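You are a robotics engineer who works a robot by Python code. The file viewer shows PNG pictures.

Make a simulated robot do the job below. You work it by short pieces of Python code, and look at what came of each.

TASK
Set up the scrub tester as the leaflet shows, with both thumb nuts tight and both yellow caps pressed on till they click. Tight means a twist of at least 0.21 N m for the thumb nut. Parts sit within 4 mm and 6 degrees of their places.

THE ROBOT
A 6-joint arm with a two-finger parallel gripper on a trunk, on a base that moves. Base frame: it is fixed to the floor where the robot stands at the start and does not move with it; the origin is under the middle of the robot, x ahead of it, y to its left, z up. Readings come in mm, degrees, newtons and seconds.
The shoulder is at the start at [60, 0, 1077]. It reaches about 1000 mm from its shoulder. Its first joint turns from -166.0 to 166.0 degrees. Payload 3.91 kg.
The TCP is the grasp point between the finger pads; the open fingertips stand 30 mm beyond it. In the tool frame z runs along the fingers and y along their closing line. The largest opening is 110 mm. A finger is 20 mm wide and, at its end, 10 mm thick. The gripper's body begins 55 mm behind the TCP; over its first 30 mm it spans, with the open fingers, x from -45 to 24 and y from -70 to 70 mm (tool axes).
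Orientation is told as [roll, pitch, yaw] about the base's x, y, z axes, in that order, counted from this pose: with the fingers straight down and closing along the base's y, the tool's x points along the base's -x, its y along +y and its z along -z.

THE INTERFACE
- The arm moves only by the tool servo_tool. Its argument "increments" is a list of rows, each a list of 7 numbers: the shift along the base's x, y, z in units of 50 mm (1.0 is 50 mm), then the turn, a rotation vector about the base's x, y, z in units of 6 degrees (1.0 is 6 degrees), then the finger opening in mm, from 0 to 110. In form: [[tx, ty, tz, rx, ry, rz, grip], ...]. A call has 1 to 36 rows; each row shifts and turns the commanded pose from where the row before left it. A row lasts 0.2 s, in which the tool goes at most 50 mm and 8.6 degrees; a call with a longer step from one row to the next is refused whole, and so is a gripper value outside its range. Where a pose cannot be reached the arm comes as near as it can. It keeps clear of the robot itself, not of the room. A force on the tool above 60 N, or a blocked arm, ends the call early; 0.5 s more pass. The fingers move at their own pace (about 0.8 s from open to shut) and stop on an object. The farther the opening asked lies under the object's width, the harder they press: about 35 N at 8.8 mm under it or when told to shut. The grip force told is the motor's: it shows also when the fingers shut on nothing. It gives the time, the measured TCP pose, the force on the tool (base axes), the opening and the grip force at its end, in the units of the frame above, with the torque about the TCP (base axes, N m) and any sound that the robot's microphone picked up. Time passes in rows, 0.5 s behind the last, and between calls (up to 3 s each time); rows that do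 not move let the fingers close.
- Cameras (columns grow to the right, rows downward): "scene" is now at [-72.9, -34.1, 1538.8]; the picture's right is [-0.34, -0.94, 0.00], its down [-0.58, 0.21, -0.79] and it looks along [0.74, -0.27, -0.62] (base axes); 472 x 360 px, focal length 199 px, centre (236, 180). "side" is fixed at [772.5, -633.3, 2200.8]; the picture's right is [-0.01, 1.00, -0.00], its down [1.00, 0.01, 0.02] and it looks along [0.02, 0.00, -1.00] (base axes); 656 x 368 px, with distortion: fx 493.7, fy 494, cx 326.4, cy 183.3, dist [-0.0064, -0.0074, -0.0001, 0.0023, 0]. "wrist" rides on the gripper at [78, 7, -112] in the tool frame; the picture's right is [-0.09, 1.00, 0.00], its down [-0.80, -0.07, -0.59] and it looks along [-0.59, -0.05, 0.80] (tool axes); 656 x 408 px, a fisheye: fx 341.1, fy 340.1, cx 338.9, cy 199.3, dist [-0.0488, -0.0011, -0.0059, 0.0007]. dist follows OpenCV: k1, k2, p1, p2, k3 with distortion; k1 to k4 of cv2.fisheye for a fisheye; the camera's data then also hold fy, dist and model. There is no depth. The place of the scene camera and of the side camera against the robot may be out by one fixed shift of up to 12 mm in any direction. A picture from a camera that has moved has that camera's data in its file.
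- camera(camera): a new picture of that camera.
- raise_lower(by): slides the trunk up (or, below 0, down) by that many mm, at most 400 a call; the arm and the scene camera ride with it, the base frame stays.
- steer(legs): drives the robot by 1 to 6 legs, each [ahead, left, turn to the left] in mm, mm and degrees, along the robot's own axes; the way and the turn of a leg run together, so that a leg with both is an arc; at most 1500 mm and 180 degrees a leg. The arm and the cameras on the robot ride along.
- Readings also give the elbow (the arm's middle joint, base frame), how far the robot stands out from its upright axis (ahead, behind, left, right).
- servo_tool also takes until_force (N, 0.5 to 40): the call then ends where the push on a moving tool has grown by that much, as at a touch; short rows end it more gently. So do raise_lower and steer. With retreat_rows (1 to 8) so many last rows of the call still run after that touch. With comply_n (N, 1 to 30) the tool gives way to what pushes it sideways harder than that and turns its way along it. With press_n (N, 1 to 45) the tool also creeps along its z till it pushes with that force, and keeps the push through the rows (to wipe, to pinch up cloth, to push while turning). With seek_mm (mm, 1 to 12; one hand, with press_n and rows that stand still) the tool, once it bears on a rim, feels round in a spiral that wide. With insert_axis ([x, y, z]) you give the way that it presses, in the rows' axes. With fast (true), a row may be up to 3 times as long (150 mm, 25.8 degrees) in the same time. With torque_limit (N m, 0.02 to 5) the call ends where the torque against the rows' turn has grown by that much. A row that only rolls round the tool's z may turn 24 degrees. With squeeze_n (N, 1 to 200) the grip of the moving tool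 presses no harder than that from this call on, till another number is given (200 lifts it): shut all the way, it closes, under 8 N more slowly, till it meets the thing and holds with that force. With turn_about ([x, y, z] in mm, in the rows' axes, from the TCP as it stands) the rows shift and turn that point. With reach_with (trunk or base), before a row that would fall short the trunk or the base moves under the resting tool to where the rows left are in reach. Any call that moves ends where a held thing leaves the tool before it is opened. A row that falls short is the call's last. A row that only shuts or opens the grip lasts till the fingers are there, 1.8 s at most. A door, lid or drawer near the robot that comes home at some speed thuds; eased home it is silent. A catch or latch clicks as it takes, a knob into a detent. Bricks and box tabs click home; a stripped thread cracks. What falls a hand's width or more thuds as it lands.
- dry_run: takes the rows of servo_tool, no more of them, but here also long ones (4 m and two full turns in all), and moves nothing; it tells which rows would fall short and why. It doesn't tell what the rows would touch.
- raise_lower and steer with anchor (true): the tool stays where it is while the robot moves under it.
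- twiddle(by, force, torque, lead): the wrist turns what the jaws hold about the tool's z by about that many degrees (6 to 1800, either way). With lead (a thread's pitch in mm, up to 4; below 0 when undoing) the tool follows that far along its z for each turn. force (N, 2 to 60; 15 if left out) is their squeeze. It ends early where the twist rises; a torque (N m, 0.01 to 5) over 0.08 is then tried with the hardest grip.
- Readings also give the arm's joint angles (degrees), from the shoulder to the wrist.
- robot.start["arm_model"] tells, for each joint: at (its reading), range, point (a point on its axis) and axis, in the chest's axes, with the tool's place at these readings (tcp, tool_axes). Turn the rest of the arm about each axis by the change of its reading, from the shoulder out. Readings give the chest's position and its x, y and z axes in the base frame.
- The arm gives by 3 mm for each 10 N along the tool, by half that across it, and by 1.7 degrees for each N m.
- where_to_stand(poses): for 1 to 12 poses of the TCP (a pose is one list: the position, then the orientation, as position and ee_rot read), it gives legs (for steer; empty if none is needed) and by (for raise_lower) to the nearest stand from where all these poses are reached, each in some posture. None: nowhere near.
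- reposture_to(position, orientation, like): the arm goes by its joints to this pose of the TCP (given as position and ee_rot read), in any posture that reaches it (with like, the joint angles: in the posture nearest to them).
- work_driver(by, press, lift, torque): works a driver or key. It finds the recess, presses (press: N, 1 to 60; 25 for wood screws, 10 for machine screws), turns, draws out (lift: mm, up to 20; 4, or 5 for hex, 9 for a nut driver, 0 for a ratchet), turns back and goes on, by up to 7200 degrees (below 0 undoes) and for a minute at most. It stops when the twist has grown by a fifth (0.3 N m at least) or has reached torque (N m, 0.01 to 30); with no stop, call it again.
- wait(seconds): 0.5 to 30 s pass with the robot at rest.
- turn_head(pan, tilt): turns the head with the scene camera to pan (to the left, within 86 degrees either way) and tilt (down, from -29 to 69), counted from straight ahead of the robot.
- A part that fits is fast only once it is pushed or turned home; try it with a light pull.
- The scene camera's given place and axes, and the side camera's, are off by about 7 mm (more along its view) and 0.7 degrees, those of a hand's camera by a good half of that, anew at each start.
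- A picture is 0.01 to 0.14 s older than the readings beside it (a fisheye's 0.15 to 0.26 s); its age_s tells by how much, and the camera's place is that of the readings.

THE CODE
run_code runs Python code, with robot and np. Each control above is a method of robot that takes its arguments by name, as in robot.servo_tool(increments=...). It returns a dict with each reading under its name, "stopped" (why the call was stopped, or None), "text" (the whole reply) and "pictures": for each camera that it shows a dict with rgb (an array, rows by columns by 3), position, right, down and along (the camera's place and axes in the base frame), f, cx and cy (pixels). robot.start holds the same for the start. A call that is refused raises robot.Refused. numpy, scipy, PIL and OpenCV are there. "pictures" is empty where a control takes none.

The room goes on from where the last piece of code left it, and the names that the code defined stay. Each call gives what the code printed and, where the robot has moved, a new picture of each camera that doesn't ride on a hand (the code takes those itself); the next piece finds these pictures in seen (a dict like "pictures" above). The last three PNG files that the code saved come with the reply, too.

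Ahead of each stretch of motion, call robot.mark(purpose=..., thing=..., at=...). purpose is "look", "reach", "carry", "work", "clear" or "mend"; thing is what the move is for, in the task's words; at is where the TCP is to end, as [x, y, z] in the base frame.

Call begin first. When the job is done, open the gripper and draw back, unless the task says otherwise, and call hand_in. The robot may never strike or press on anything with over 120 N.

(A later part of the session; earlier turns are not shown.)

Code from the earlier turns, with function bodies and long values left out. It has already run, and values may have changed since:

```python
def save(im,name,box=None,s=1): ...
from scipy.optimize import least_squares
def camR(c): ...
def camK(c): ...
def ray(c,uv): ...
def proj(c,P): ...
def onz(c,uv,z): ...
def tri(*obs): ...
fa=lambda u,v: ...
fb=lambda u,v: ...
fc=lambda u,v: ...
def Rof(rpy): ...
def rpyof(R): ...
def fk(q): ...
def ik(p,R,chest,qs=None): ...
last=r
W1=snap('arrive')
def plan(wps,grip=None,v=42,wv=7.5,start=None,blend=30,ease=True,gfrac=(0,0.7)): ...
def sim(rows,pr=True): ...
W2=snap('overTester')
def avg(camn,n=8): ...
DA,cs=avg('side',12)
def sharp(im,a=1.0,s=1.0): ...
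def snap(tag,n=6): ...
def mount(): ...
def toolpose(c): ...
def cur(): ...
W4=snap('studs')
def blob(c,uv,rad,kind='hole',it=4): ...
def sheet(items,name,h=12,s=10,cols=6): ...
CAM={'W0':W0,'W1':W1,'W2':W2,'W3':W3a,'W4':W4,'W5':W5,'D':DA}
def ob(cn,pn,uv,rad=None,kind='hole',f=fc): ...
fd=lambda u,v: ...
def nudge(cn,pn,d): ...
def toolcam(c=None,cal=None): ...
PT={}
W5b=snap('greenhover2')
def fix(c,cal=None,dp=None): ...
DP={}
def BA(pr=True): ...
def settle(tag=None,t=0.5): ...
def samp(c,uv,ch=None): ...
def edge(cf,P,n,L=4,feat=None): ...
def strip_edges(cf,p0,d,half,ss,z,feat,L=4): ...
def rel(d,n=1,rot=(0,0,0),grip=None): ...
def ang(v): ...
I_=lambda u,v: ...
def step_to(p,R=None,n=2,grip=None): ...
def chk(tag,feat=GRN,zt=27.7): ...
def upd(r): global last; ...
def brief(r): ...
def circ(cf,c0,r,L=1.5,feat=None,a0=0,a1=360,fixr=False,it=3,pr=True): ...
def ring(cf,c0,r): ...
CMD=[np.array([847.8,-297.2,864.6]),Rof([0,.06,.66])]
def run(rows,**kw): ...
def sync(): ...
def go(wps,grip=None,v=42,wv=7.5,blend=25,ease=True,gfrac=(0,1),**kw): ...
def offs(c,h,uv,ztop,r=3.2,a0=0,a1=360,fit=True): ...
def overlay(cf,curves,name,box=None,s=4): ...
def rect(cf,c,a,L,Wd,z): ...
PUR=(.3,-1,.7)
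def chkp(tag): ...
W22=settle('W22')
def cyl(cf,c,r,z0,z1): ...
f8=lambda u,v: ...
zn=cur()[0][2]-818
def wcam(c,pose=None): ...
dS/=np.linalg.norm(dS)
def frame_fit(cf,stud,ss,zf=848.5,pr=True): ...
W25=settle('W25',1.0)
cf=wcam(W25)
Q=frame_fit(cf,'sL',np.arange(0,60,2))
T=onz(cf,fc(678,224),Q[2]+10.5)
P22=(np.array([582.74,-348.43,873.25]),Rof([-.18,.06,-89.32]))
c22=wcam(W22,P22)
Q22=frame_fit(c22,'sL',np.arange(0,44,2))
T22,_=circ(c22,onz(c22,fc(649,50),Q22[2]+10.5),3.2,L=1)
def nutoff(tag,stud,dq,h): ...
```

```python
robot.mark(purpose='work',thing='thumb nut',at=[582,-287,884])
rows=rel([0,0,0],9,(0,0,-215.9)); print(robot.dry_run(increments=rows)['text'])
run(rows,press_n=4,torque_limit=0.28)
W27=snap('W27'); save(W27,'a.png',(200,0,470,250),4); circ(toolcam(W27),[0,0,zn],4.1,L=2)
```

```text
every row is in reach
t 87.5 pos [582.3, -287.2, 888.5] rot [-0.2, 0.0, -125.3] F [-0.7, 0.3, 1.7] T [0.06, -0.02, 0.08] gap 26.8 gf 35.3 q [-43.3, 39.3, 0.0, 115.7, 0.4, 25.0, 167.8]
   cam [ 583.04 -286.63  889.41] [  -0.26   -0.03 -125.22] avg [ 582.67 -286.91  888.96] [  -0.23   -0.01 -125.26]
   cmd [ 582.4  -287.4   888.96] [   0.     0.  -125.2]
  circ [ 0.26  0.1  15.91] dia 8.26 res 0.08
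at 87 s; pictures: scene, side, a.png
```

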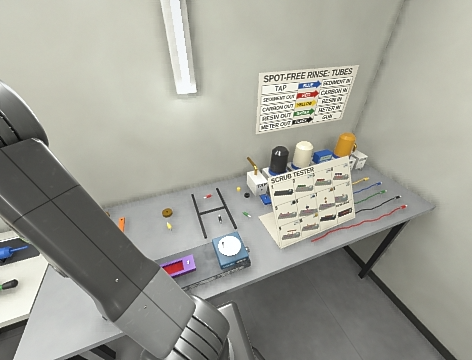

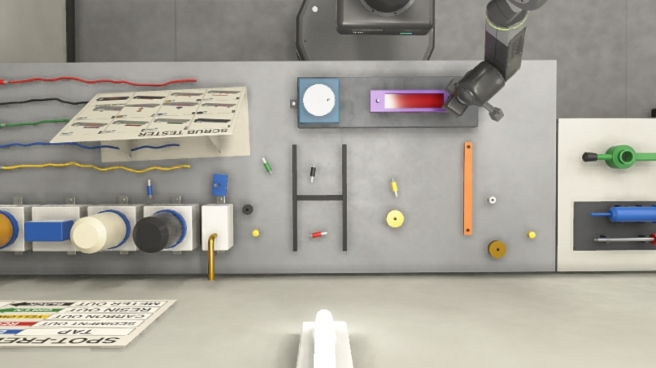

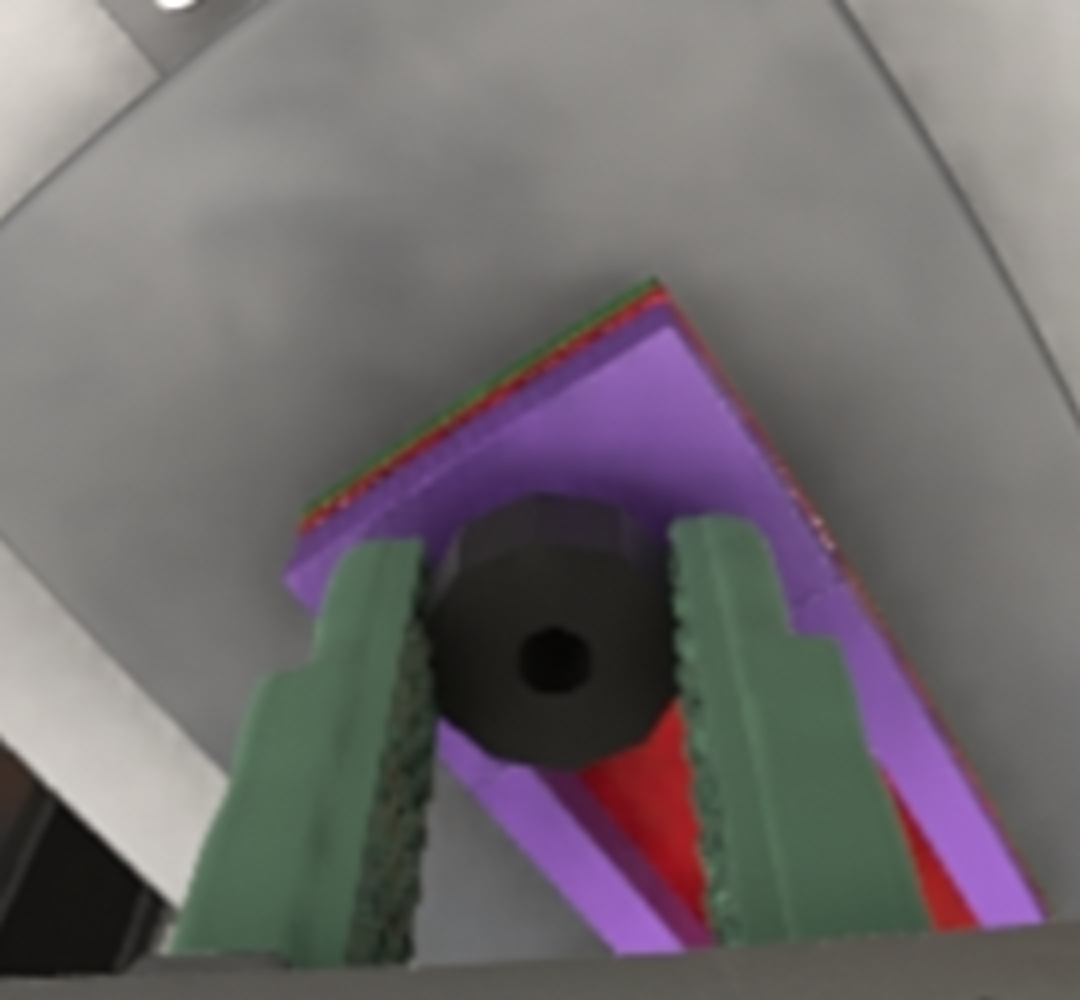

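```python
def stroke(A=324,tl=0.28,pn=4):
    n=int(np.ceil(A/23.9))
    rows=rel([0,0,0],1,grip=38)+rel([0,0,0],n,(0,0,A),grip=38)+rel([0,0,0],1,grip=16)
    d=robot.dry_run(increments=rows)['text']
    if 'every row' not in d: print(d); return None
    r=run(rows)
    if r['stopped']: return r
    return run(rel([0,0,0],n,(0,0,-A)),press_n=pn,torque_limit=tl)
r=stroke()
W27=snap('W27'); save(W27,'a.png',(200,0,470,250),4); circ(toolcam(W27),[0,0,zn],4.1,L=2)
```

```text
t 91.8 pos [581.5, -288.4, 887.9] rot [0.0, 0.1, -161.2] F [-0.7, 0.2, 0.7] T [-0.03, -0.03, 0.0] gap 28.4 gf 35.4 q [-43.4, 39.4, 0.0, 116.0, 0.0, 24.4, -155.8]
   cam [ 583.44 -287.56  887.54] [  -0.06    0.23 -161.28] avg [ 582.47 -287.98  887.72] [  -0.03    0.16 -161.24]
   cmd [ 582.4  -287.4   888.96] [   0.     0.  -161.2]
t 95.5 pos [582.7, -287.4, 886.5] rot [0.0, 0.2, -124.9] F [0.4, 1.8, 1.3] T [0.02, -0.01, 0.05] gap 28.4 gf 34.6 q [-43.4, 39.6, 0.0, 116.0, 0.1, 24.2, 167.9]
   cam [ 581.66 -287.46  886.17] [   0.02    0.21 -125.03] avg [ 582.18 -287.43  886.33] [   0.01    0.2  -124.96]
   cmd [ 582.4  -287.4   886.33] [   0.     0.  -125.2]
  circ [ 0.26  0.03 15.91] dia 8.30 res 0.07
at 96 s; pictures: scene, side, a.png
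```

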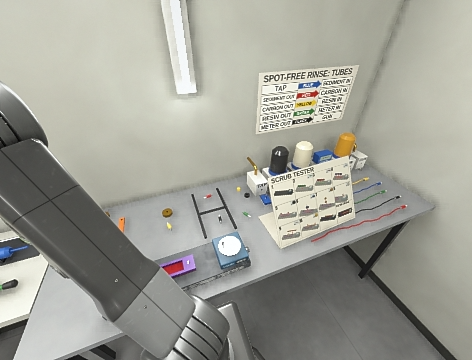

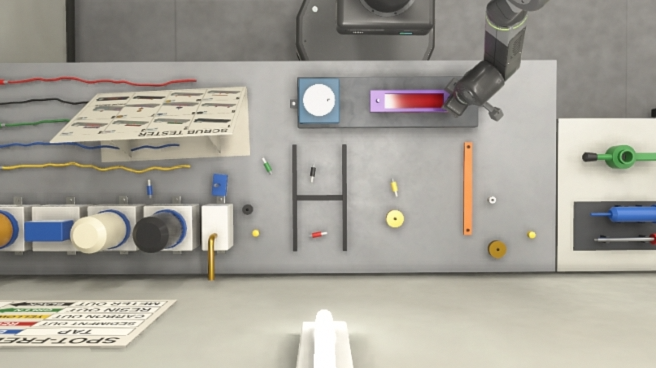

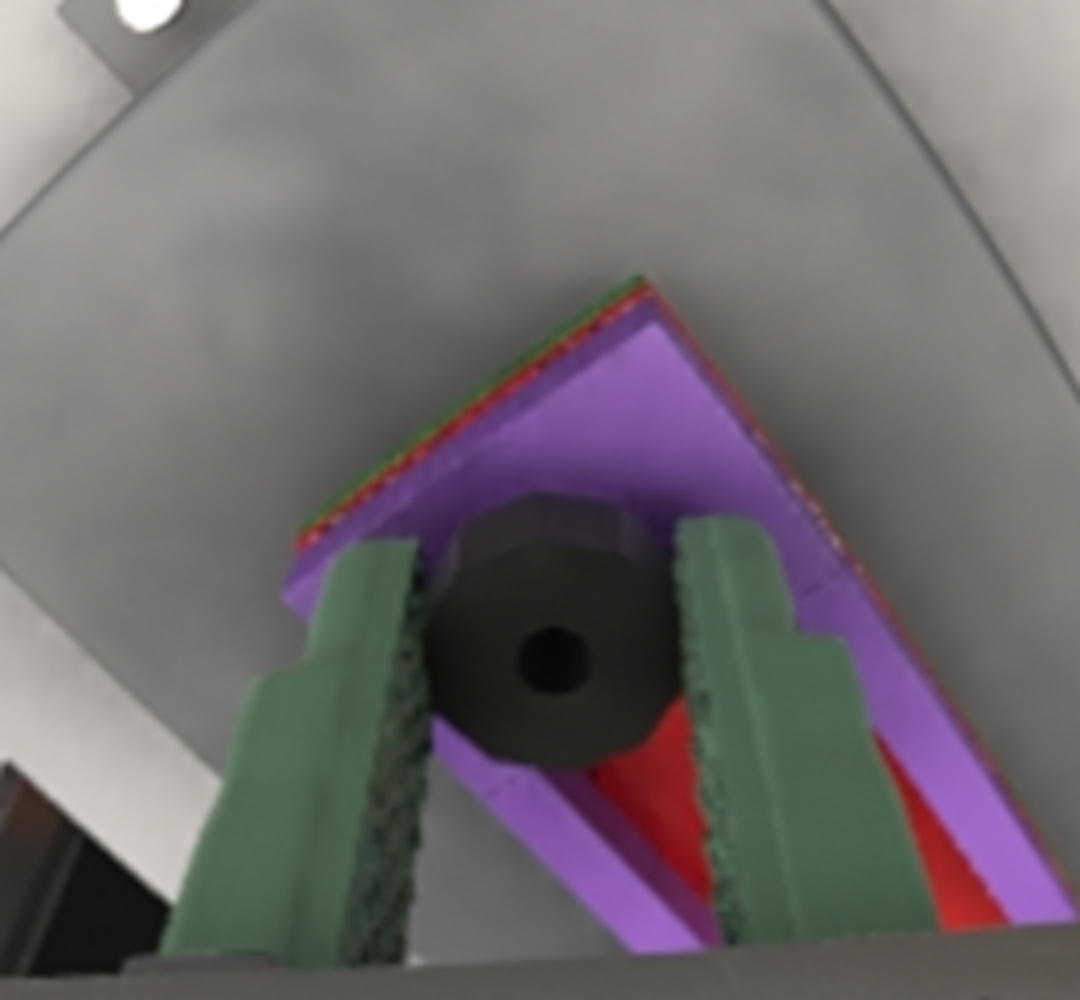

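```python
for k in range(4):
    r=stroke()
    if r is None or r['stopped'] or abs(r['ft_torque'][2])>.18 or 'sound' in r['text']: break
W27=snap('W27'); save(W27,'a.png',(200,0,470,250),4); circ(toolcam(W27),[0,0,zn],4.1,L=2)
```

```text
t 99.9 pos [582.8, -287.3, 886.1] rot [0.1, -0.3, -161.2] F [-0.5, 1.1, 1.1] T [0.05, 0.0, 0.0] gap 28.7 gf 34.8 q [-43.4, 39.8, 0.0, 115.7, 0.0, 24.7, -155.9]
   cam [ 583.59 -286.73  886.67] [   0.03   -0.24 -161.07] avg [ 583.2  -287.01  886.39] [   0.07   -0.27 -161.13]
   cmd [ 582.4  -287.4   886.33] [   0.     0.  -161.2]
t 103.8 pos [581.8, -286.7, 885.5] rot [0.1, -0.1, -125.2] F [-0.5, -0.5, 1.1] T [0.04, -0.05, 0.02] gap 28.7 gf 34.8 q [-43.5, 39.9, 0.0, 115.9, -0.2, 24.2, 168.6]
   cam [ 582.74 -286.95  884.16] [   0.11   -0.15 -125.26] avg [ 582.27 -286.82  884.83] [   0.11   -0.12 -125.23]
   cmd [ 582.4  -287.4   884.83] [   0.     0.  -125.2]
t 108.1 pos [581.8, -287.4, 883.1] rot [0.2, 0.0, -160.8] F [0.1, 0.7, 0.5] T [0.04, -0.02, 0.02] gap 28.6 gf 34.9 q [-43.6, 40.1, 0.0, 116.0, -0.4, 23.9, -155.5]
   cam [ 581.88 -286.8   883.39] [   0.16    0.11 -160.86] avg [ 581.84 -287.1   883.25] [   0.18    0.05 -160.83]
   cmd [ 582.4  -287.4   884.83] [   0.     0.  -161.2]
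t 111.8 pos [582.7, -287.4, 882.5] rot [0.2, -0.1, -125.3] F [0.4, 0.9, 4.6] T [0.0, -0.01, 0.03] gap 28.6 gf 35.4 q [-43.5, 40.3, 0.0, 116.0, -0.4, 23.6, 168.8]
   cam [ 581.41 -287.55  882.85] [   0.07   -0.01 -125.39] avg [ 582.06 -287.47  882.68] [   0.13   -0.05 -125.34]
   cmd [ 582.4  -287.4   882.68] [   0.     0.  -125.2]
t 116.3 pos [582.6, -286.9, 881.5] rot [0.1, 0.0, -161.0] F [-0.8, 1.5, 0.7] T [-0.05, 0.0, 0.04] gap 27.0 gf 34.6 q [-43.5, 40.5, 0.0, 115.9, -0.3, 23.5, -155.5]
   cam [ 582.46 -287.29  881.23] [   0.09    0.08 -161.01] avg [ 582.53 -287.09  881.37] [   0.1     0.04 -161.01]
   cmd [ 582.4  -287.4   882.68] [   0.     0.  -161.2]
t 119.8 pos [582.4, -286.4, 880.3] rot [0.0, -0.1, -68.7] F [-2.5, 1.9, 2.0] T [0.05, -0.15, -0.27] gap 26.7 gf 34.9 q [-43.5, 40.7, 0.0, 115.9, -0.1, 23.4, 112.0]
    ['stopped in row 13: the torque grew by the amount asked; the commanded pose is now the measured one']
   cam [ 582.28 -287.27  880.31] [ -0.     0.03 -68.72] avg [ 582.34 -286.83  880.31] [ -0.    -0.04 -68.71]
   cmd [ 582.4  -287.4   880.31] [   0.      0.   -102.06]
  circ [-2.02 -0.07 15.91] dia 8.50 res 0.04
at 120 s; pictures: scene, side, a.png
```

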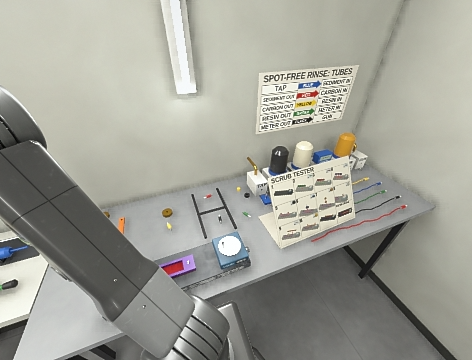

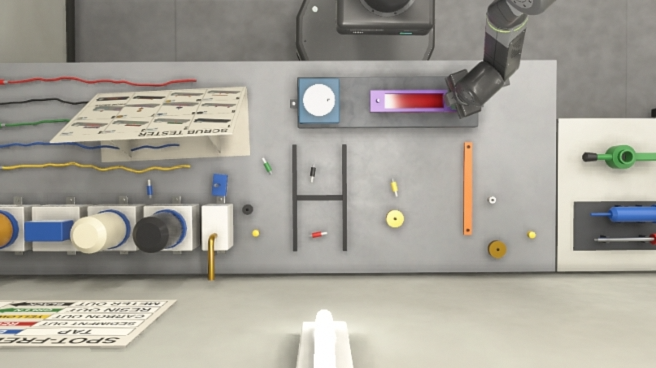

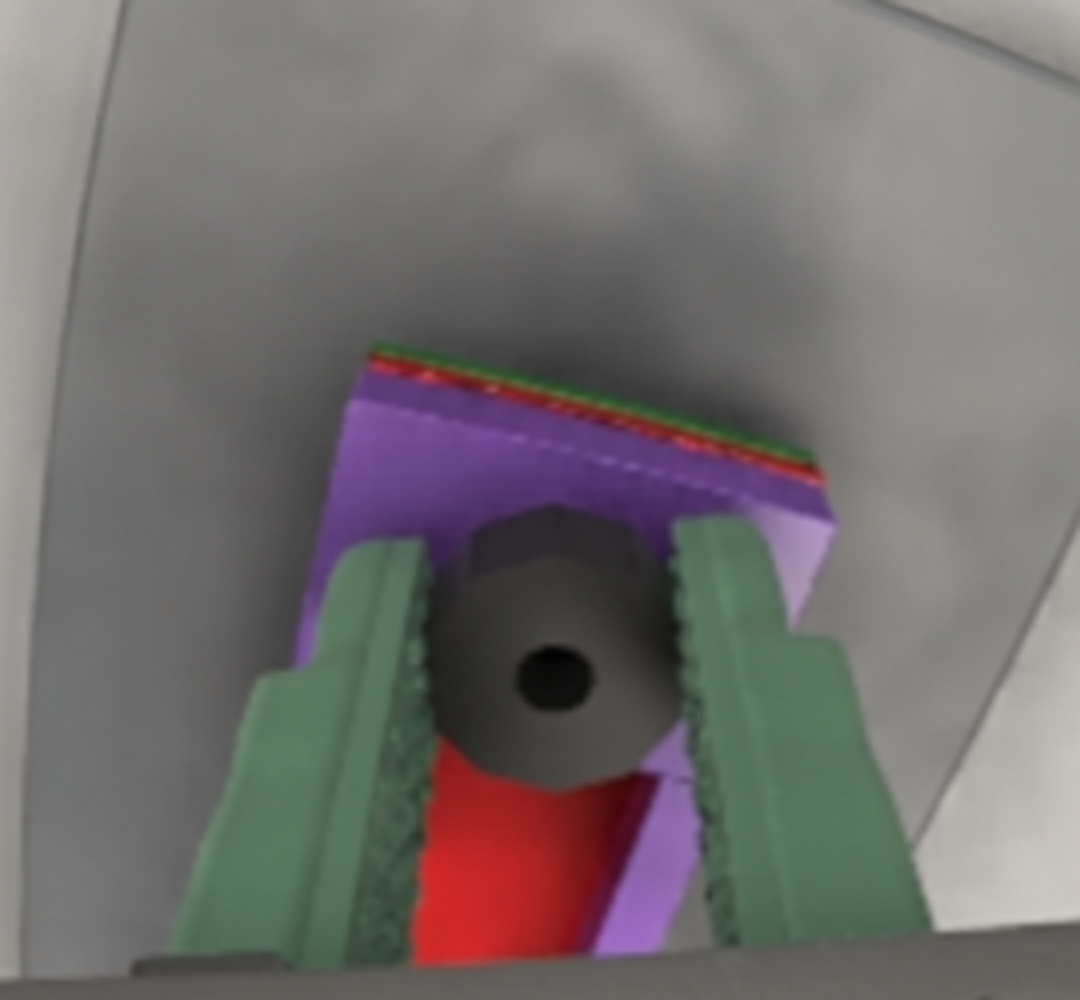

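```python
sync()
run(rel([0,0,0],1,grip=35)+rel([0,-.3,4],1,grip=35)+rel([0,0,0],1,grip=16))
W28=snap('W28'); circ(toolcam(W28),[0,0,zn],4.1,L=2)
r=run(rel([0,0,0],20,(0,0,-30)),torque_limit=0.3)
W29=settle('W29'); circ(toolcam(W29),[0,0,zn],4.1,L=2)
save(np.hstack([W28['rgb'][70:220,260:420],W29['rgb'][70:220,260:420]]),'a.png',None,5)
```

```text
t 121.8 pos [583.0, -287.1, 884.7] rot [0.0, -0.3, -68.1] F [-0.5, -2.1, 1.4] T [0.09, -0.02, -0.03] gap 26.6 gf 34.8 q [-43.5, 40.0, 0.0, 115.8, -0.3, 24.2, 111.5]
   cam [ 583.27 -287.74  883.5 ] [ -0.18  -0.09 -68.08] avg [ 583.13 -287.42  884.1 ] [ -0.09  -0.19 -68.09]
   cmd [ 582.34 -287.13  884.31] [ -0.    -0.04 -68.71]
  circ [ 0.91  0.06 15.91] dia 8.18 res 0.06
t 122.7 pos [583.0, -287.2, 884.7] rot [0.0, -0.1, -69.0] F [-1.5, 0.1, 0.4] T [0.13, 0.07, -0.12] gap 26.6 gf 35.3 q [-43.4, 40.0, 0.0, 115.9, 0.0, 24.2, 112.0]
    ['stopped in row 3: the torque grew by the amount asked; the commanded pose is now the measured one']
   cam [ 582.07 -288.08  883.4 ] [ -0.12   0.   -69.02] avg [ 582.54 -287.64  884.05] [ -0.06  -0.05 -69.01]
   cmd [ 582.34 -287.13  884.31] [ -0.    -0.04 -73.21]
t 123.2 pos [583.0, -287.2, 884.7] rot [-0.1, 0.0, -68.7] F [-0.3, 1.0, 0.1] T [-0.19, 0.29, -0.25] gap 26.6 gf 35.1 q [-43.4, 40.0, 0.0, 115.9, 0.0, 24.1, 111.9]
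    ['mean force: [-0.98, 0.76, -0.01]']
   cam [ 583.12 -287.6   884.22] [ -0.13  -0.01 -68.76] avg [ 583.06 -287.4   884.46] [ -0.11  -0.   -68.73]
  circ [ 0.94  0.07 15.91] dia 8.19 res 0.06
at 123 s; pictures: scene, side, a.png
```

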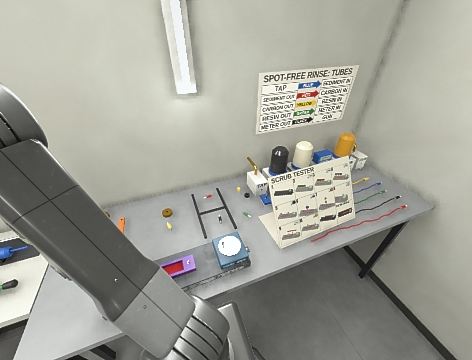

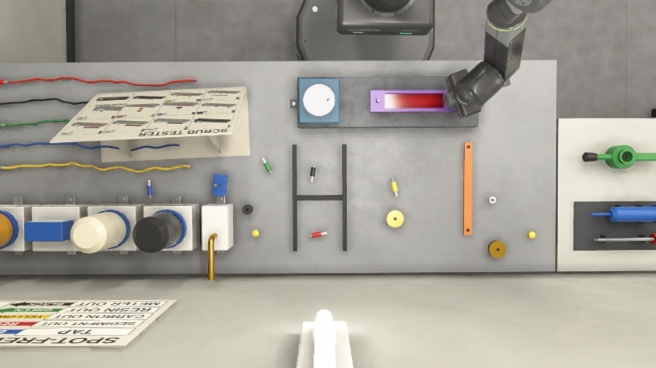

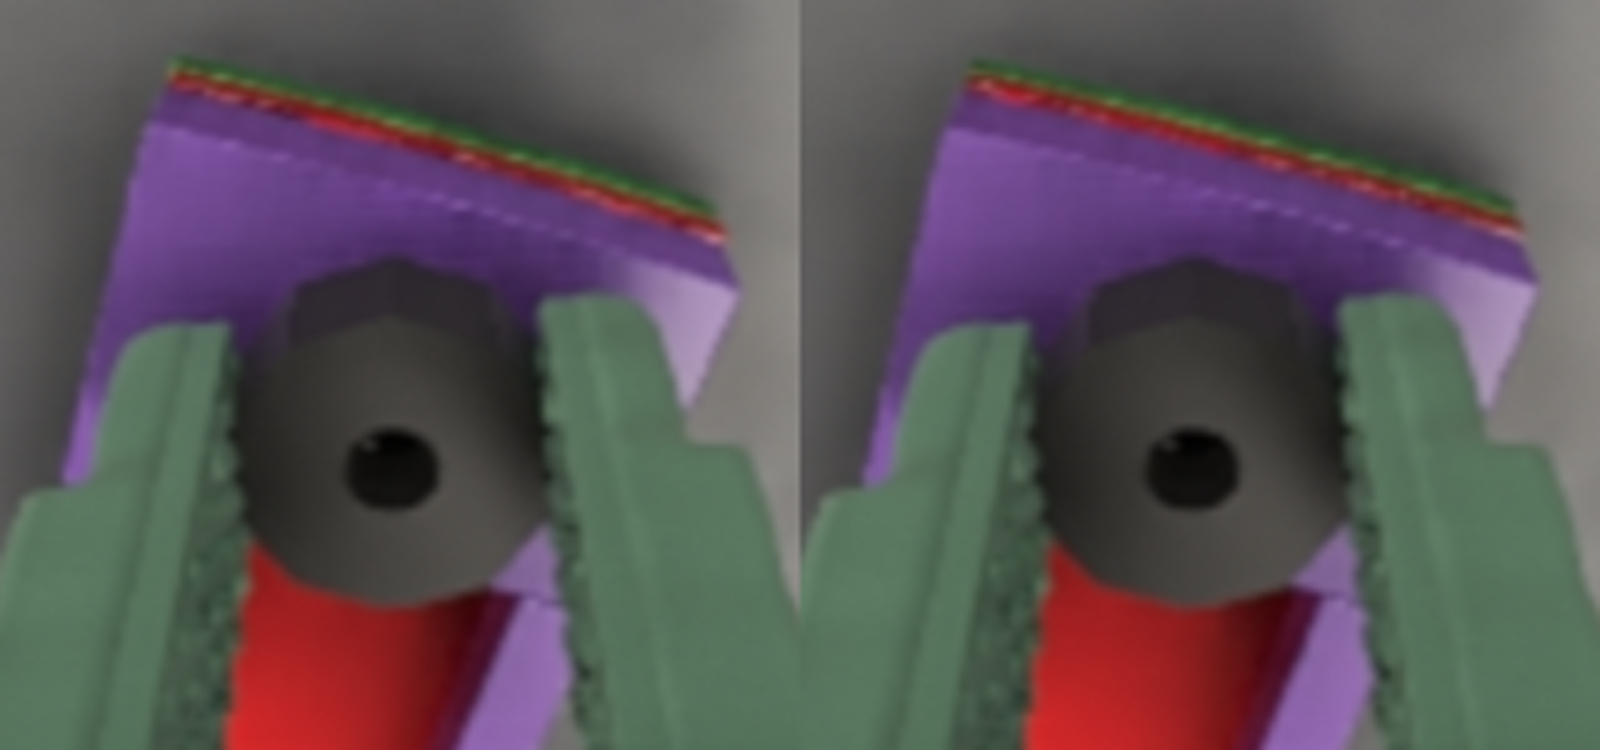

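```python
sync()
def hold(n=3):
    T=[last['ft_torque']]
    for _ in range(n):
        r=robot.wait(seconds=.5); T.append(r['ft_torque'])
    print('  torques',[t[2] for t in T],'yaw',r['ee_rot'][2],r['joint angles'][6]); return np.mean([t[2] for t in T])
for k in range(4):
    run(rel([0,0,0],2,(0,0,-.6)))
    if hold(2)>.3: break
```

```text
t 123.6 pos [583.0, -287.2, 884.7] rot [-0.1, 0.0, -68.6] F [-0.4, 0.9, -0.5] T [-0.28, 0.13, -0.05] gap 26.6 gf 35.1 q [-43.4, 40.0, 0.0, 115.9, -0.1, 24.2, 111.9]
   cam [ 583.09 -287.52  884.25] [ -0.15  -0.03 -68.69] avg [ 583.04 -287.36  884.48] [ -0.12  -0.01 -68.65]
   cmd [ 583.06 -287.4   884.46] [ -0.11  -0.   -69.33]
  torques [-0.05, 0.17, 0.04] yaw -68.6 111.9
t 125.1 pos [583.0, -287.1, 884.7] rot [-0.1, 0.0, -68.7] F [-3.4, 0.2, 2.7] T [0.18, -0.24, 0.36] gap 26.6 gf 35.0 q [-43.4, 40.1, 0.0, 115.8, -0.1, 24.2, 112.0]
   cam [ 583.1  -287.54  884.21] [ -0.19  -0.06 -68.79] avg [ 583.05 -287.32  884.45] [ -0.14  -0.03 -68.74]
   cmd [ 583.06 -287.4   884.46] [ -0.11  -0.   -69.93]
  torques [0.36, 0.24, 0.16] yaw -69.1 112.4
t 126.7 pos [583.0, -287.1, 884.7] rot [-0.3, -0.2, -69.4] F [0.6, 0.6, 0.6] T [-0.15, 0.07, 0.33] gap 26.6 gf 34.6 q [-43.5, 40.0, 0.0, 115.8, -0.2, 24.3, 112.7]
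   cam [ 582.13 -287.34  884.66] [ -0.07  -0.11 -69.35] avg [ 582.56 -287.22  884.68] [ -0.18  -0.15 -69.37]
   cmd [ 583.06 -287.4   884.46] [ -0.11  -0.   -70.53]
  torques [0.33, 0.38, 0.04] yaw -69.8 113.0
t 128.2 pos [583.0, -287.2, 884.7] rot [-0.2, -0.2, -70.0] F [2.6, 1.5, 0.4] T [-0.18, -0.08, 0.26] gap 26.6 gf 34.7 q [-43.4, 40.0, 0.0, 115.8, -0.1, 24.3, 113.2]
   cam [ 582.55 -288.17  883.59] [ -0.16  -0.11 -70.12] avg [ 582.77 -287.69  884.14] [ -0.18  -0.16 -70.06]
   cmd [ 583.06 -287.4   884.46] [ -0.11  -0.   -71.13]
  torques [0.26, 0.35, 0.09] yaw -70.4 113.6
at 129 s; pictures: scene, side
```

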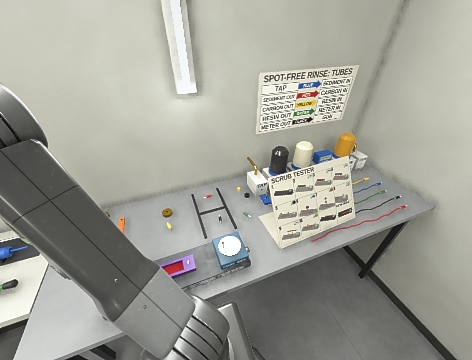

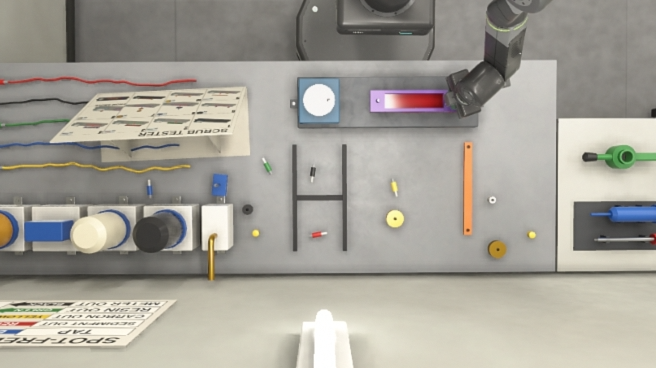

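```python
W30=snap('W30',10)
def nutang(c,z=16.5):
    tcm=toolcam(c); h,_=circ(tcm,[0,0,z],4.1,L=2.5,pr=False)
    a=np.radians(np.linspace(128,232,105)); N=np.c_[np.cos(a),np.sin(a),0*a]
    E,st=edge(tcm,h+14.5*N,N,1.8); rr=np.hypot(*(E-h)[:,:2].T)
    def f(x): return rr-x[1]/np.cos((a-x[0])%np.radians(36)-np.radians(18))-x[2]*np.cos(a)-x[3]*np.sin(a)
    s=min((least_squares(f,[np.radians(x),14.2,0,0],loss='soft_l1',f_scale=.1) for x in range(0,36,6)),key=lambda s:s.cost)
    return round((np.degrees(s.x[0])+18)%36-18,2),s.fun.std().round(3)
print([nutang(c) for c in (W27,W28,W29,W30)])
for c in (W28,W29,W30):
    tcm=toolcam(c); e=strip_edges(tcm,[0,0],[np.cos(np.radians(20)),np.sin(np.radians(20))],70,np.arange(0,40,2),55.5,None,6)
save(np.hstack([W29['rgb'][70:220,260:420],W30['rgb'][70:220,260:420]]),'a.png',None,5)
```

```text
[(np.float64(4.51), np.float64(0.116)), (np.float64(5.27), np.float64(0.163)), (np.float64(5.2), np.float64(0.157)), (np.float64(4.81), np.float64(0.196))]
  mid off -0.09  ang 1.146  width 139.57 conv 0.199 sd [0.06  0.045]
  mid off -0.08  ang 0.380  width 139.51 conv 0.241 sd [0.056 0.081]
  mid off 0.03  ang -1.207  width 139.57 conv 0.185 sd [0.055 0.062]
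at 129 s; pictures: a.png
```

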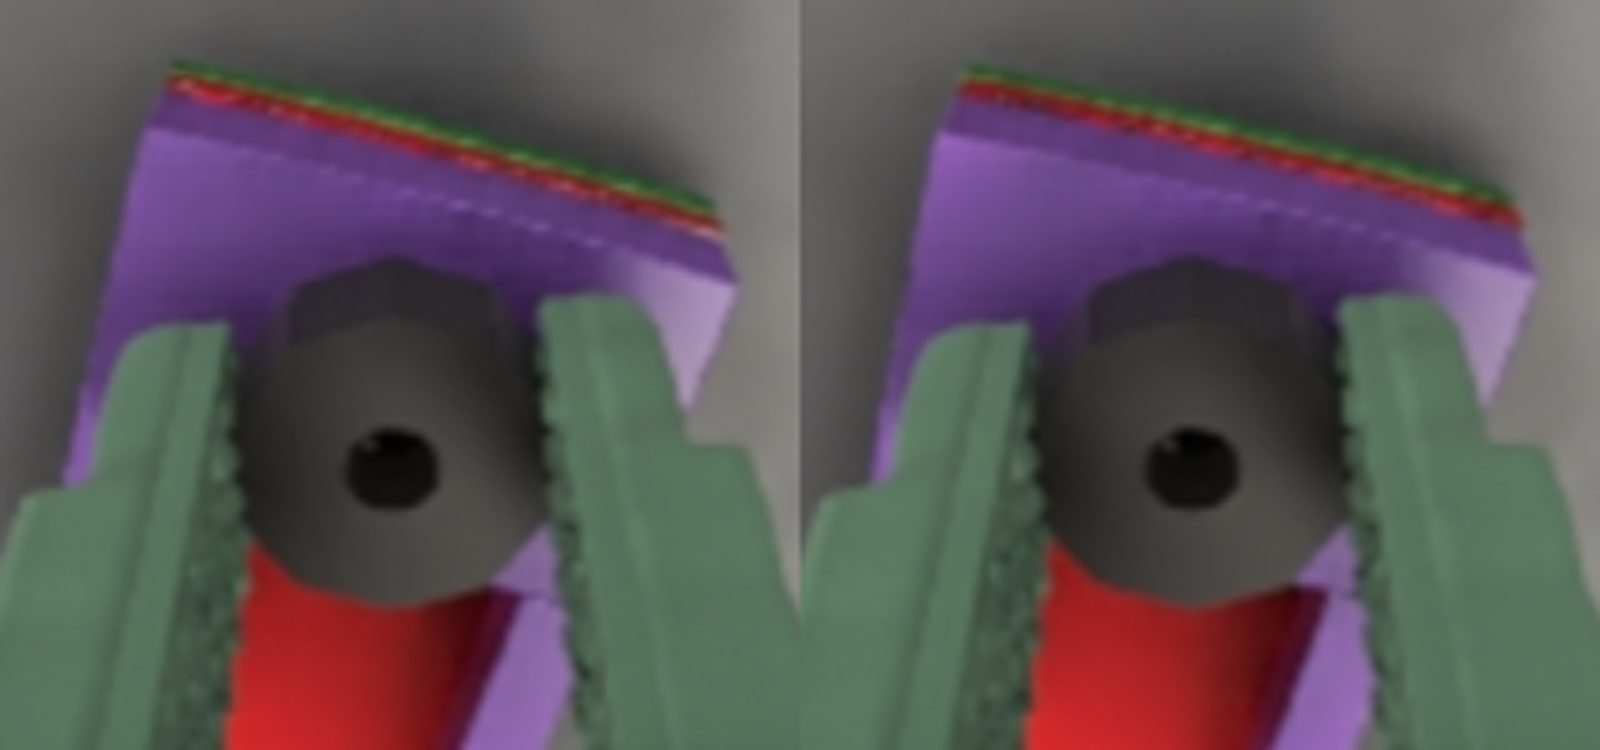

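```python
r=run(rel([0,0,0],8,(0,0,-8)),torque_limit=0.35)
hold(2)
W31=snap('W31',10); print(nutang(W31))
```

```text
t 130.2 pos [583.0, -287.2, 884.7] rot [-0.2, -0.1, -71.7] F [2.1, 0.6, 0.2] T [-0.1, 0.12, -0.22] gap 26.6 gf 35.4 q [-43.4, 40.0, 0.0, 115.8, -0.1, 24.3, 114.8]
    ['stopped in row 3: the torque grew by the amount asked; the commanded pose is now the measured one']
   cam [ 582.13 -287.67  883.95] [ -0.18   0.   -71.63] avg [ 582.57 -287.43  884.32] [ -0.19  -0.05 -71.67]
   cmd [ 583.06 -287.4   884.46] [ -0.11  -0.   -74.13]
  torques [-0.22, -0.03, -0.08] yaw -71.6 114.6
(np.float64(4.43), np.float64(0.232))
at 131 s; pictures: scene, side
```

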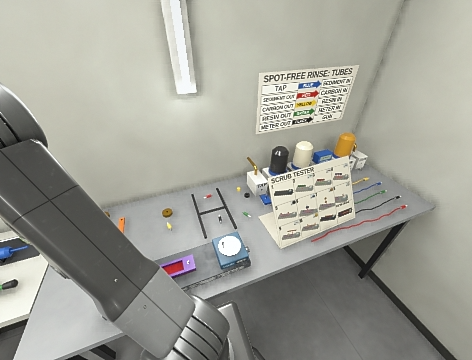

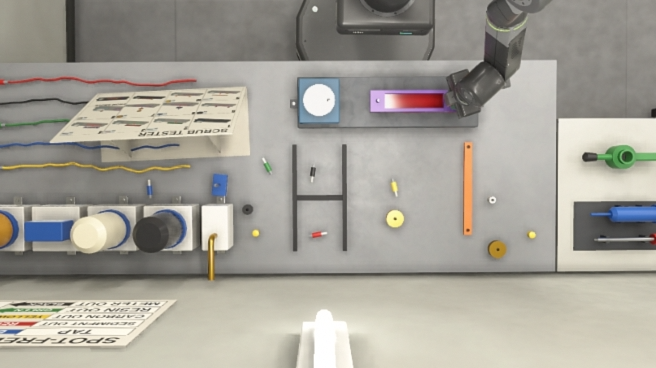

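```python
sync()
robot.mark(purpose='clear',thing='thumb nut',at=[583,-287,935])
run(rel([0,0,0],1,grip=46))
c1=fix(W1,None,DP['W1']);c2=fix(W2,None,DP['W2']);c4=fix(W4,None,DP['W4']);c5=fix(W5b,None,DP['W5b']);Df=fix(DA)
save(sharp(DA['rgb']),'a.png',(150,80,290,290),6)
save(W1,'b.png',(0,20,130,310),5)
save(W4,'c.png',(0,110,130,380),5)
```

```text
t 131.7 pos [583.4, -287.3, 885.2] rot [-0.2, -0.1, -71.6] F [0.3, -0.1, -0.1] T [-0.01, 0.02, 0.01] gap 45.8 gf 0.0 q [-43.4, 40.0, 0.0, 115.7, -0.1, 24.5, 114.6]
    ['mean force: [-0.55, 0.14, -0.77]']
   cam [ 582.45 -287.74  884.47] [ -0.2   -0.01 -71.45] avg [ 582.93 -287.52  884.84] [ -0.2   -0.06 -71.53]
   cmd [ 582.57 -287.43  884.32] [ -0.19  -0.05 -71.67]
at 132 s; pictures: scene, side, a.png, b.png, c.png
```

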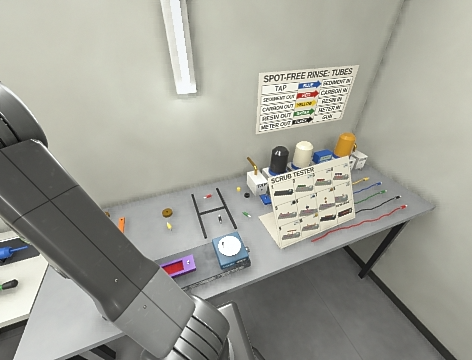

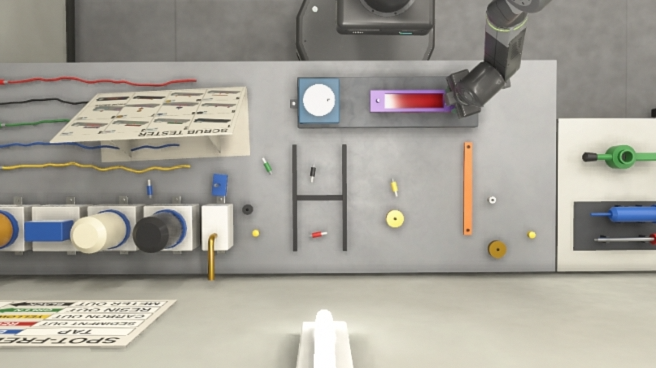

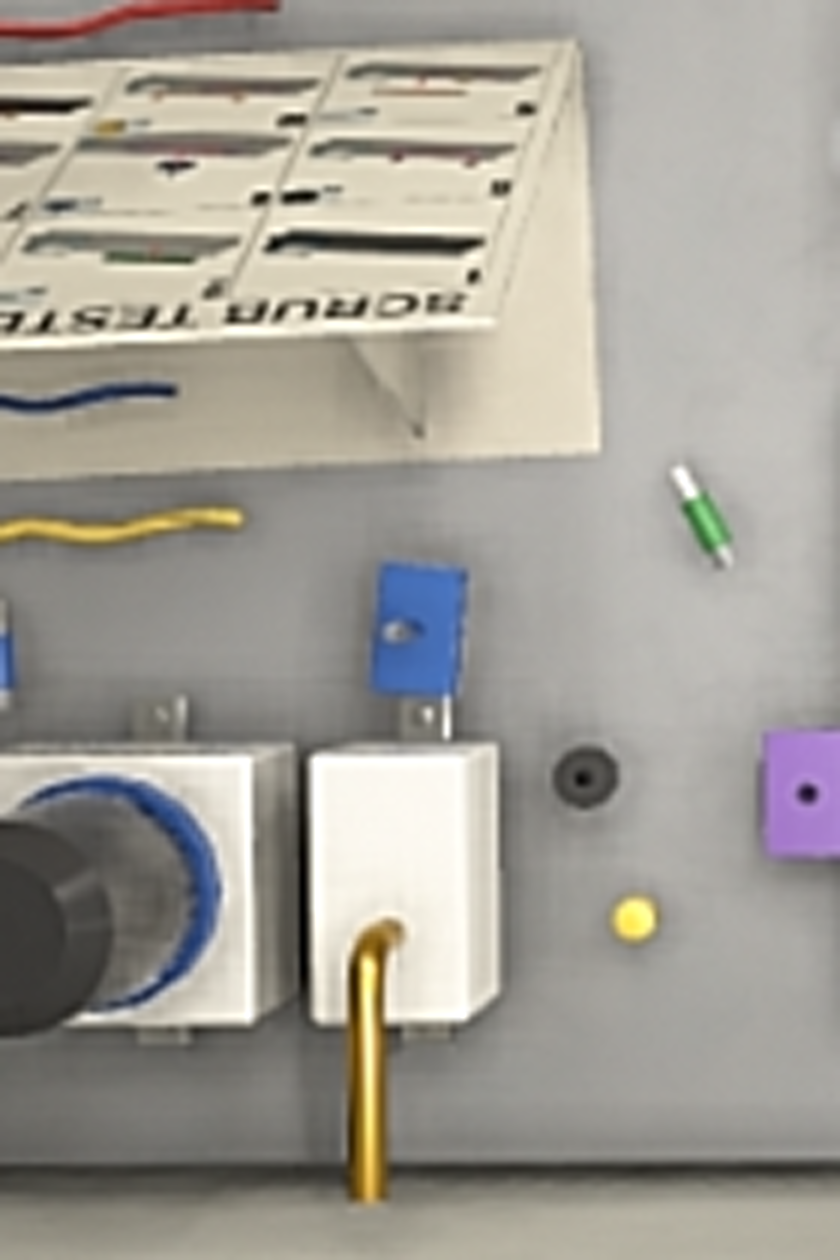

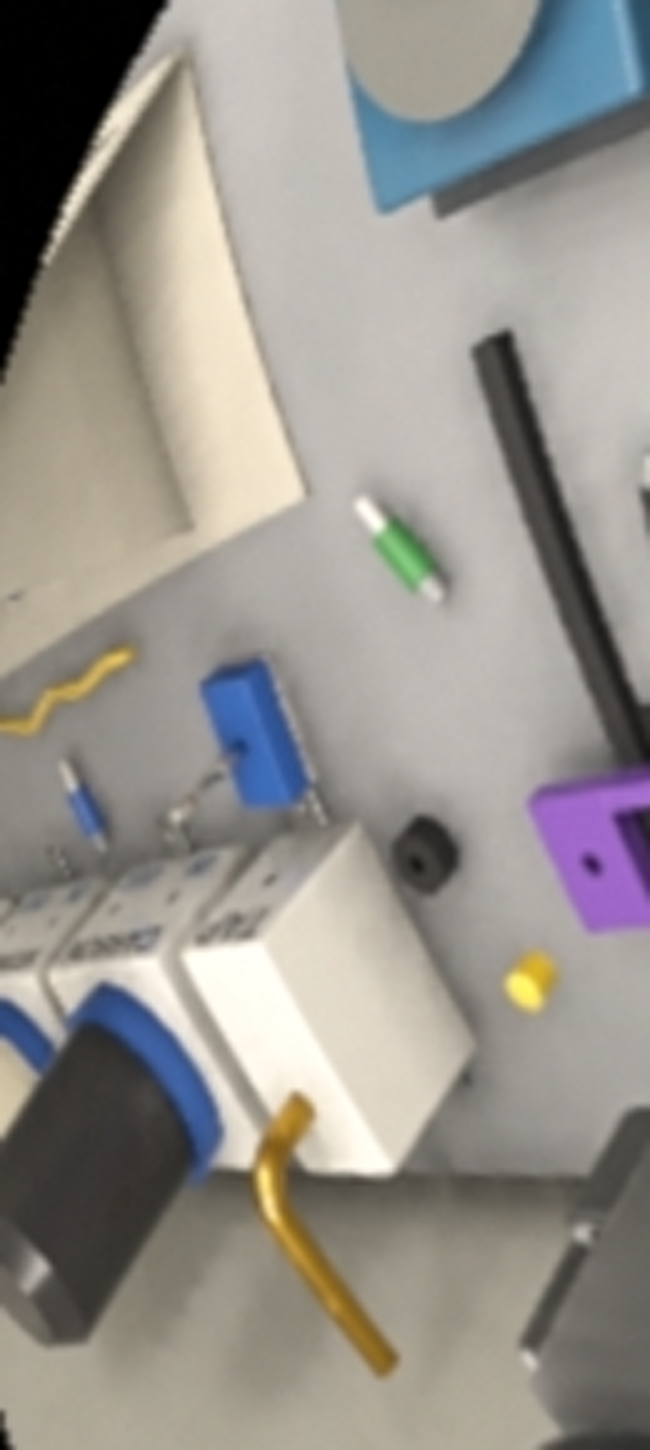

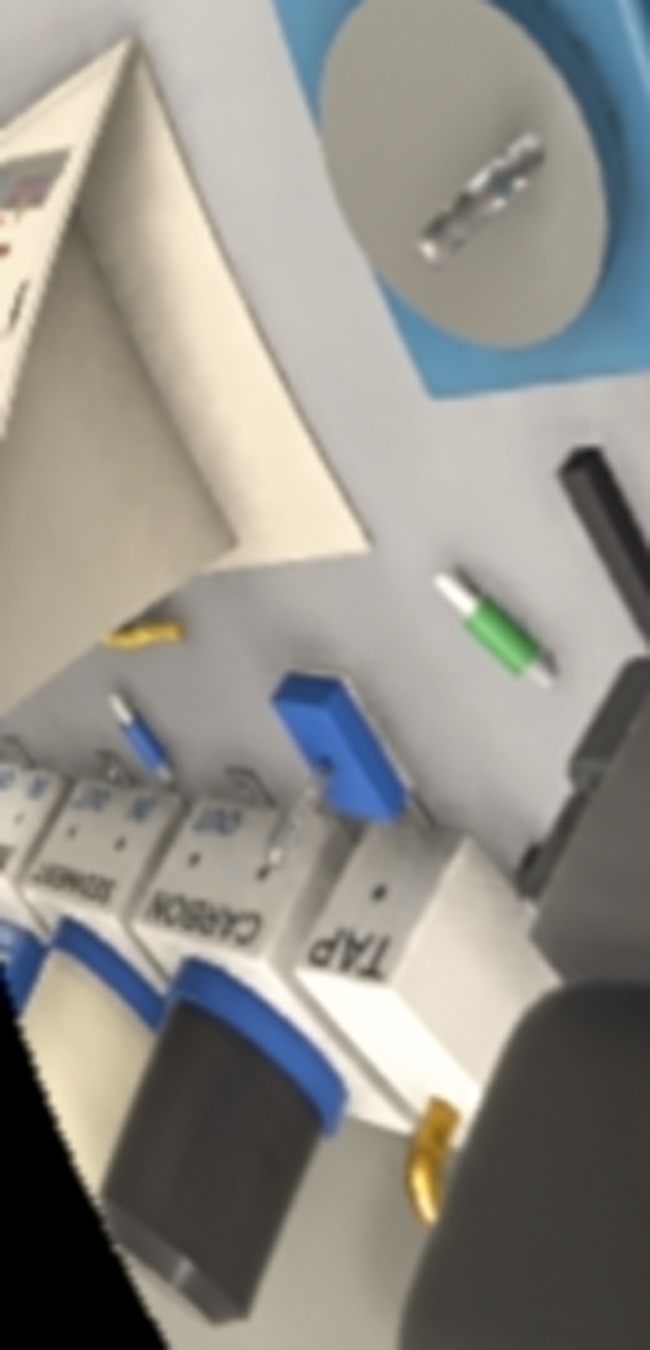

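```python
gD=lambda u,v:(150+(u+.5)/6-.5,80+(v+.5)/6-.5); g1=lambda u,v:((u+.5)/5-.5,20+(v+.5)/5-.5); g4=lambda u,v:((u+.5)/5-.5,110+(v+.5)/5-.5)
for n,d,a,b in [('tap top near L',(466,756),(265,938),(398,982)),('tap top near R',(311,754),(185,950),(298,968)),('tap top far L',(468,1022),(393,1172),None),('tap foot near L',(498,744),(358,824),(468,838)),
 ('spout foot',(392,932),(300,1103),(443,1105)),('spout end',(368,1200),(387,1368),None),('prop foot',(420,437),(190,530),(237,547)),('leaf base',(599,452),(305,494),(371,547)),
 ('sled pin top',(394,632),(175,820),(272,860)),('sled pin foot',(416,629),(238,747),(322,768)),('sled near R',(381,563),(202,686),(273,703)),('sled far R',(370,690),(246,803),(330,810)),('carbon top L',(252,757),(158,955),(265,955)),('filter top',(5,930),(15,1285),(165,1270))]:
    o=[(Df,gD(*d)),(c1,g1(*a))]+([(c4,g4(*b))] if b else []); p_,e_=tri(*o); print(n,p_.round(1),e_.round(1))
print('leaf TL',tri((Df,gD(494,331)),(c2,fc(191,582))))
print('crank top',tri((c4,g4(428,250)),(c2,fc(631,166)),(c1,fc(164,23)),(Df,fd(240,200))), 'foot',tri((c4,g4(530,150)),(c2,fc(631,151)),(c1,fc(198,14))))
```

```text
tap top near L [ 871.7 -888.8  880.1] [0.8 1.9 1.9]
tap top near R [ 871.6 -956.4  883.6] [1.4 0.8 1.1]
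tap top far L [ 987.9 -887.   886.8] [0.7 0.7]
tap foot near L [ 870.6 -887.9  807.5] [0.2 1.  0.8]
spout foot [ 947.6 -921.   888.5] [1.3 1.5 1.5]
spout end [1057.6 -920.   935.2] [0.4 0.4]
prop foot [ 727.3 -924.7  807.2] [0.1 1.4 1.4]
leaf base [ 733.1 -841.8  803.4] [0.5 1.4 1.2]
sled pin top [ 816.6 -922.4  875.6] [0.5 1.8 1.5]
sled pin foot [ 815.7 -922.6  828.1] [0.8 0.6 1. ]
sled near R [ 787.3 -938.9  822.8] [1.3 0.8 1. ]
sled far R [ 843.8 -944.8  823.6] [1.1 0.9 1.7]
carbon top L [ 872.4 -983.6  882.6] [0.5 1.8 1.5]
filter top [  929.1 -1044.7  1027. ] [1.8 2.7 2.7]
leaf TL (array([ 694.887, -844.109, 1064.92 ]), array([0.886, 0.886]))
crank top (array([ 587.18 , -623.328,  908.072]), array([0.399, 3.063, 2.547, 4.538])) foot (array([ 586.482, -623.844,  872.337]), array([1.184, 0.355, 1.114]))
at 132 s; pictures: none, as the robot has not moved
```

```python
LTL,LTR,LBL,LBR=map(np.array,([695,-844,1065.],[716,-1265,1065.],[542,-850,802.],[563,-1272,802.]))
uu,vv=np.meshgrid(np.linspace(0,1,30),np.linspace(0,1,30)); uu=uu.ravel()[:,None];vv=vv.ravel()[:,None]
LEAF=(LTL*(1-uu)+LTR*uu)*vv+(LBL*(1-uu)+LBR*uu)*(1-vv)
PROP=np.linspace([727,-925,805],[690,-927,1050],25)
def segd(P,a,b):
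    t=np.clip((P-a)@(b-a)/((b-a)@(b-a)),0,1); return np.linalg.norm(P-(a+t[:,None]*(b-a)),axis=1).min()
def clear(rows):
    O=np.vstack([LEAF,PROP]); res=[]
    for p,R,q,pp in sim(rows,False):
        res.append([segd(O,pp[1],pp[3]),segd(O,pp[3],pp[5]),segd(O,pp[5],p),segd(O,p+R@[0,0,-140],p+R@[85,7,-120])])
    print('axis distance to leaflet: upper arm, forearm, hand, camera',np.min(res,0).round(0),'q end',q.round(0))
p=CMD[0]
rows=plan([((p[0],p[1],945),None),((886,-825,930),[0,0,90]),((885.5,-847.5,905),None),((885.5,-847.5,866),None)],start=(CMD[0].copy(),CMD[1].copy()),blend=22,wv=8.3)
clear(rows); print(robot.dry_run(increments=rows)['text'])
robot.mark(purpose='reach',thing='thumb nut',at=[886,-848,835])
run(rows)
W32=settle('W32'); save(W32,'a.png',None,2); save(W32,'b.png',(270,80,410,200),8)
tcm=toolcam(W32); z=cur()[0][2]-818; h,_=circ(tcm,[0,0,z],4.1,L=3)
```

```text
axis distance to leaflet: upper arm, forearm, hand, camera [282. 143. 176. 100.] q end [  27.   71.    0.   42.   -0.   66. -117.]
every row is in reach
t 137.9 pos [886.5, -846.3, 867.3] rot [0.0, -0.2, 90.4] F [-0.1, -0.5, 0.2] T [0.02, 0.02, 0.01] gap 45.8 gf 0.2 q [26.4, 71.0, 0.0, 42.8, 0.0, 66.3, -117.2]
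   cam [ 886.72 -846.59  866.96] [ 0.13 -0.1  90.45] avg [ 886.61 -846.45  867.13] [ 0.07 -0.15 90.42]
   cmd [ 885.5 -847.5  866. ] [ 0.  0. 90.]
t 138.4 pos [886.9, -847.5, 866.9] rot [0.0, -0.2, 90.4] F [-0.2, -0.2, 0.4] T [0.01, 0.01, -0.03] gap 45.8 gf 0.0 q [26.4, 71.0, 0.0, 42.7, 0.0, 66.4, -117.2]
    ['mean force: [0.11, -0.18, -0.05]']
   cam [ 886.75 -846.09  866.58] [ 0.16 -0.11 90.46] avg [ 886.82 -846.79  866.74] [ 0.08 -0.16 90.43]
  circ [ 0.32  0.93 48.74] dia 8.14 res 0.04
at 138 s; pictures: scene, side, a.png, b.png
```

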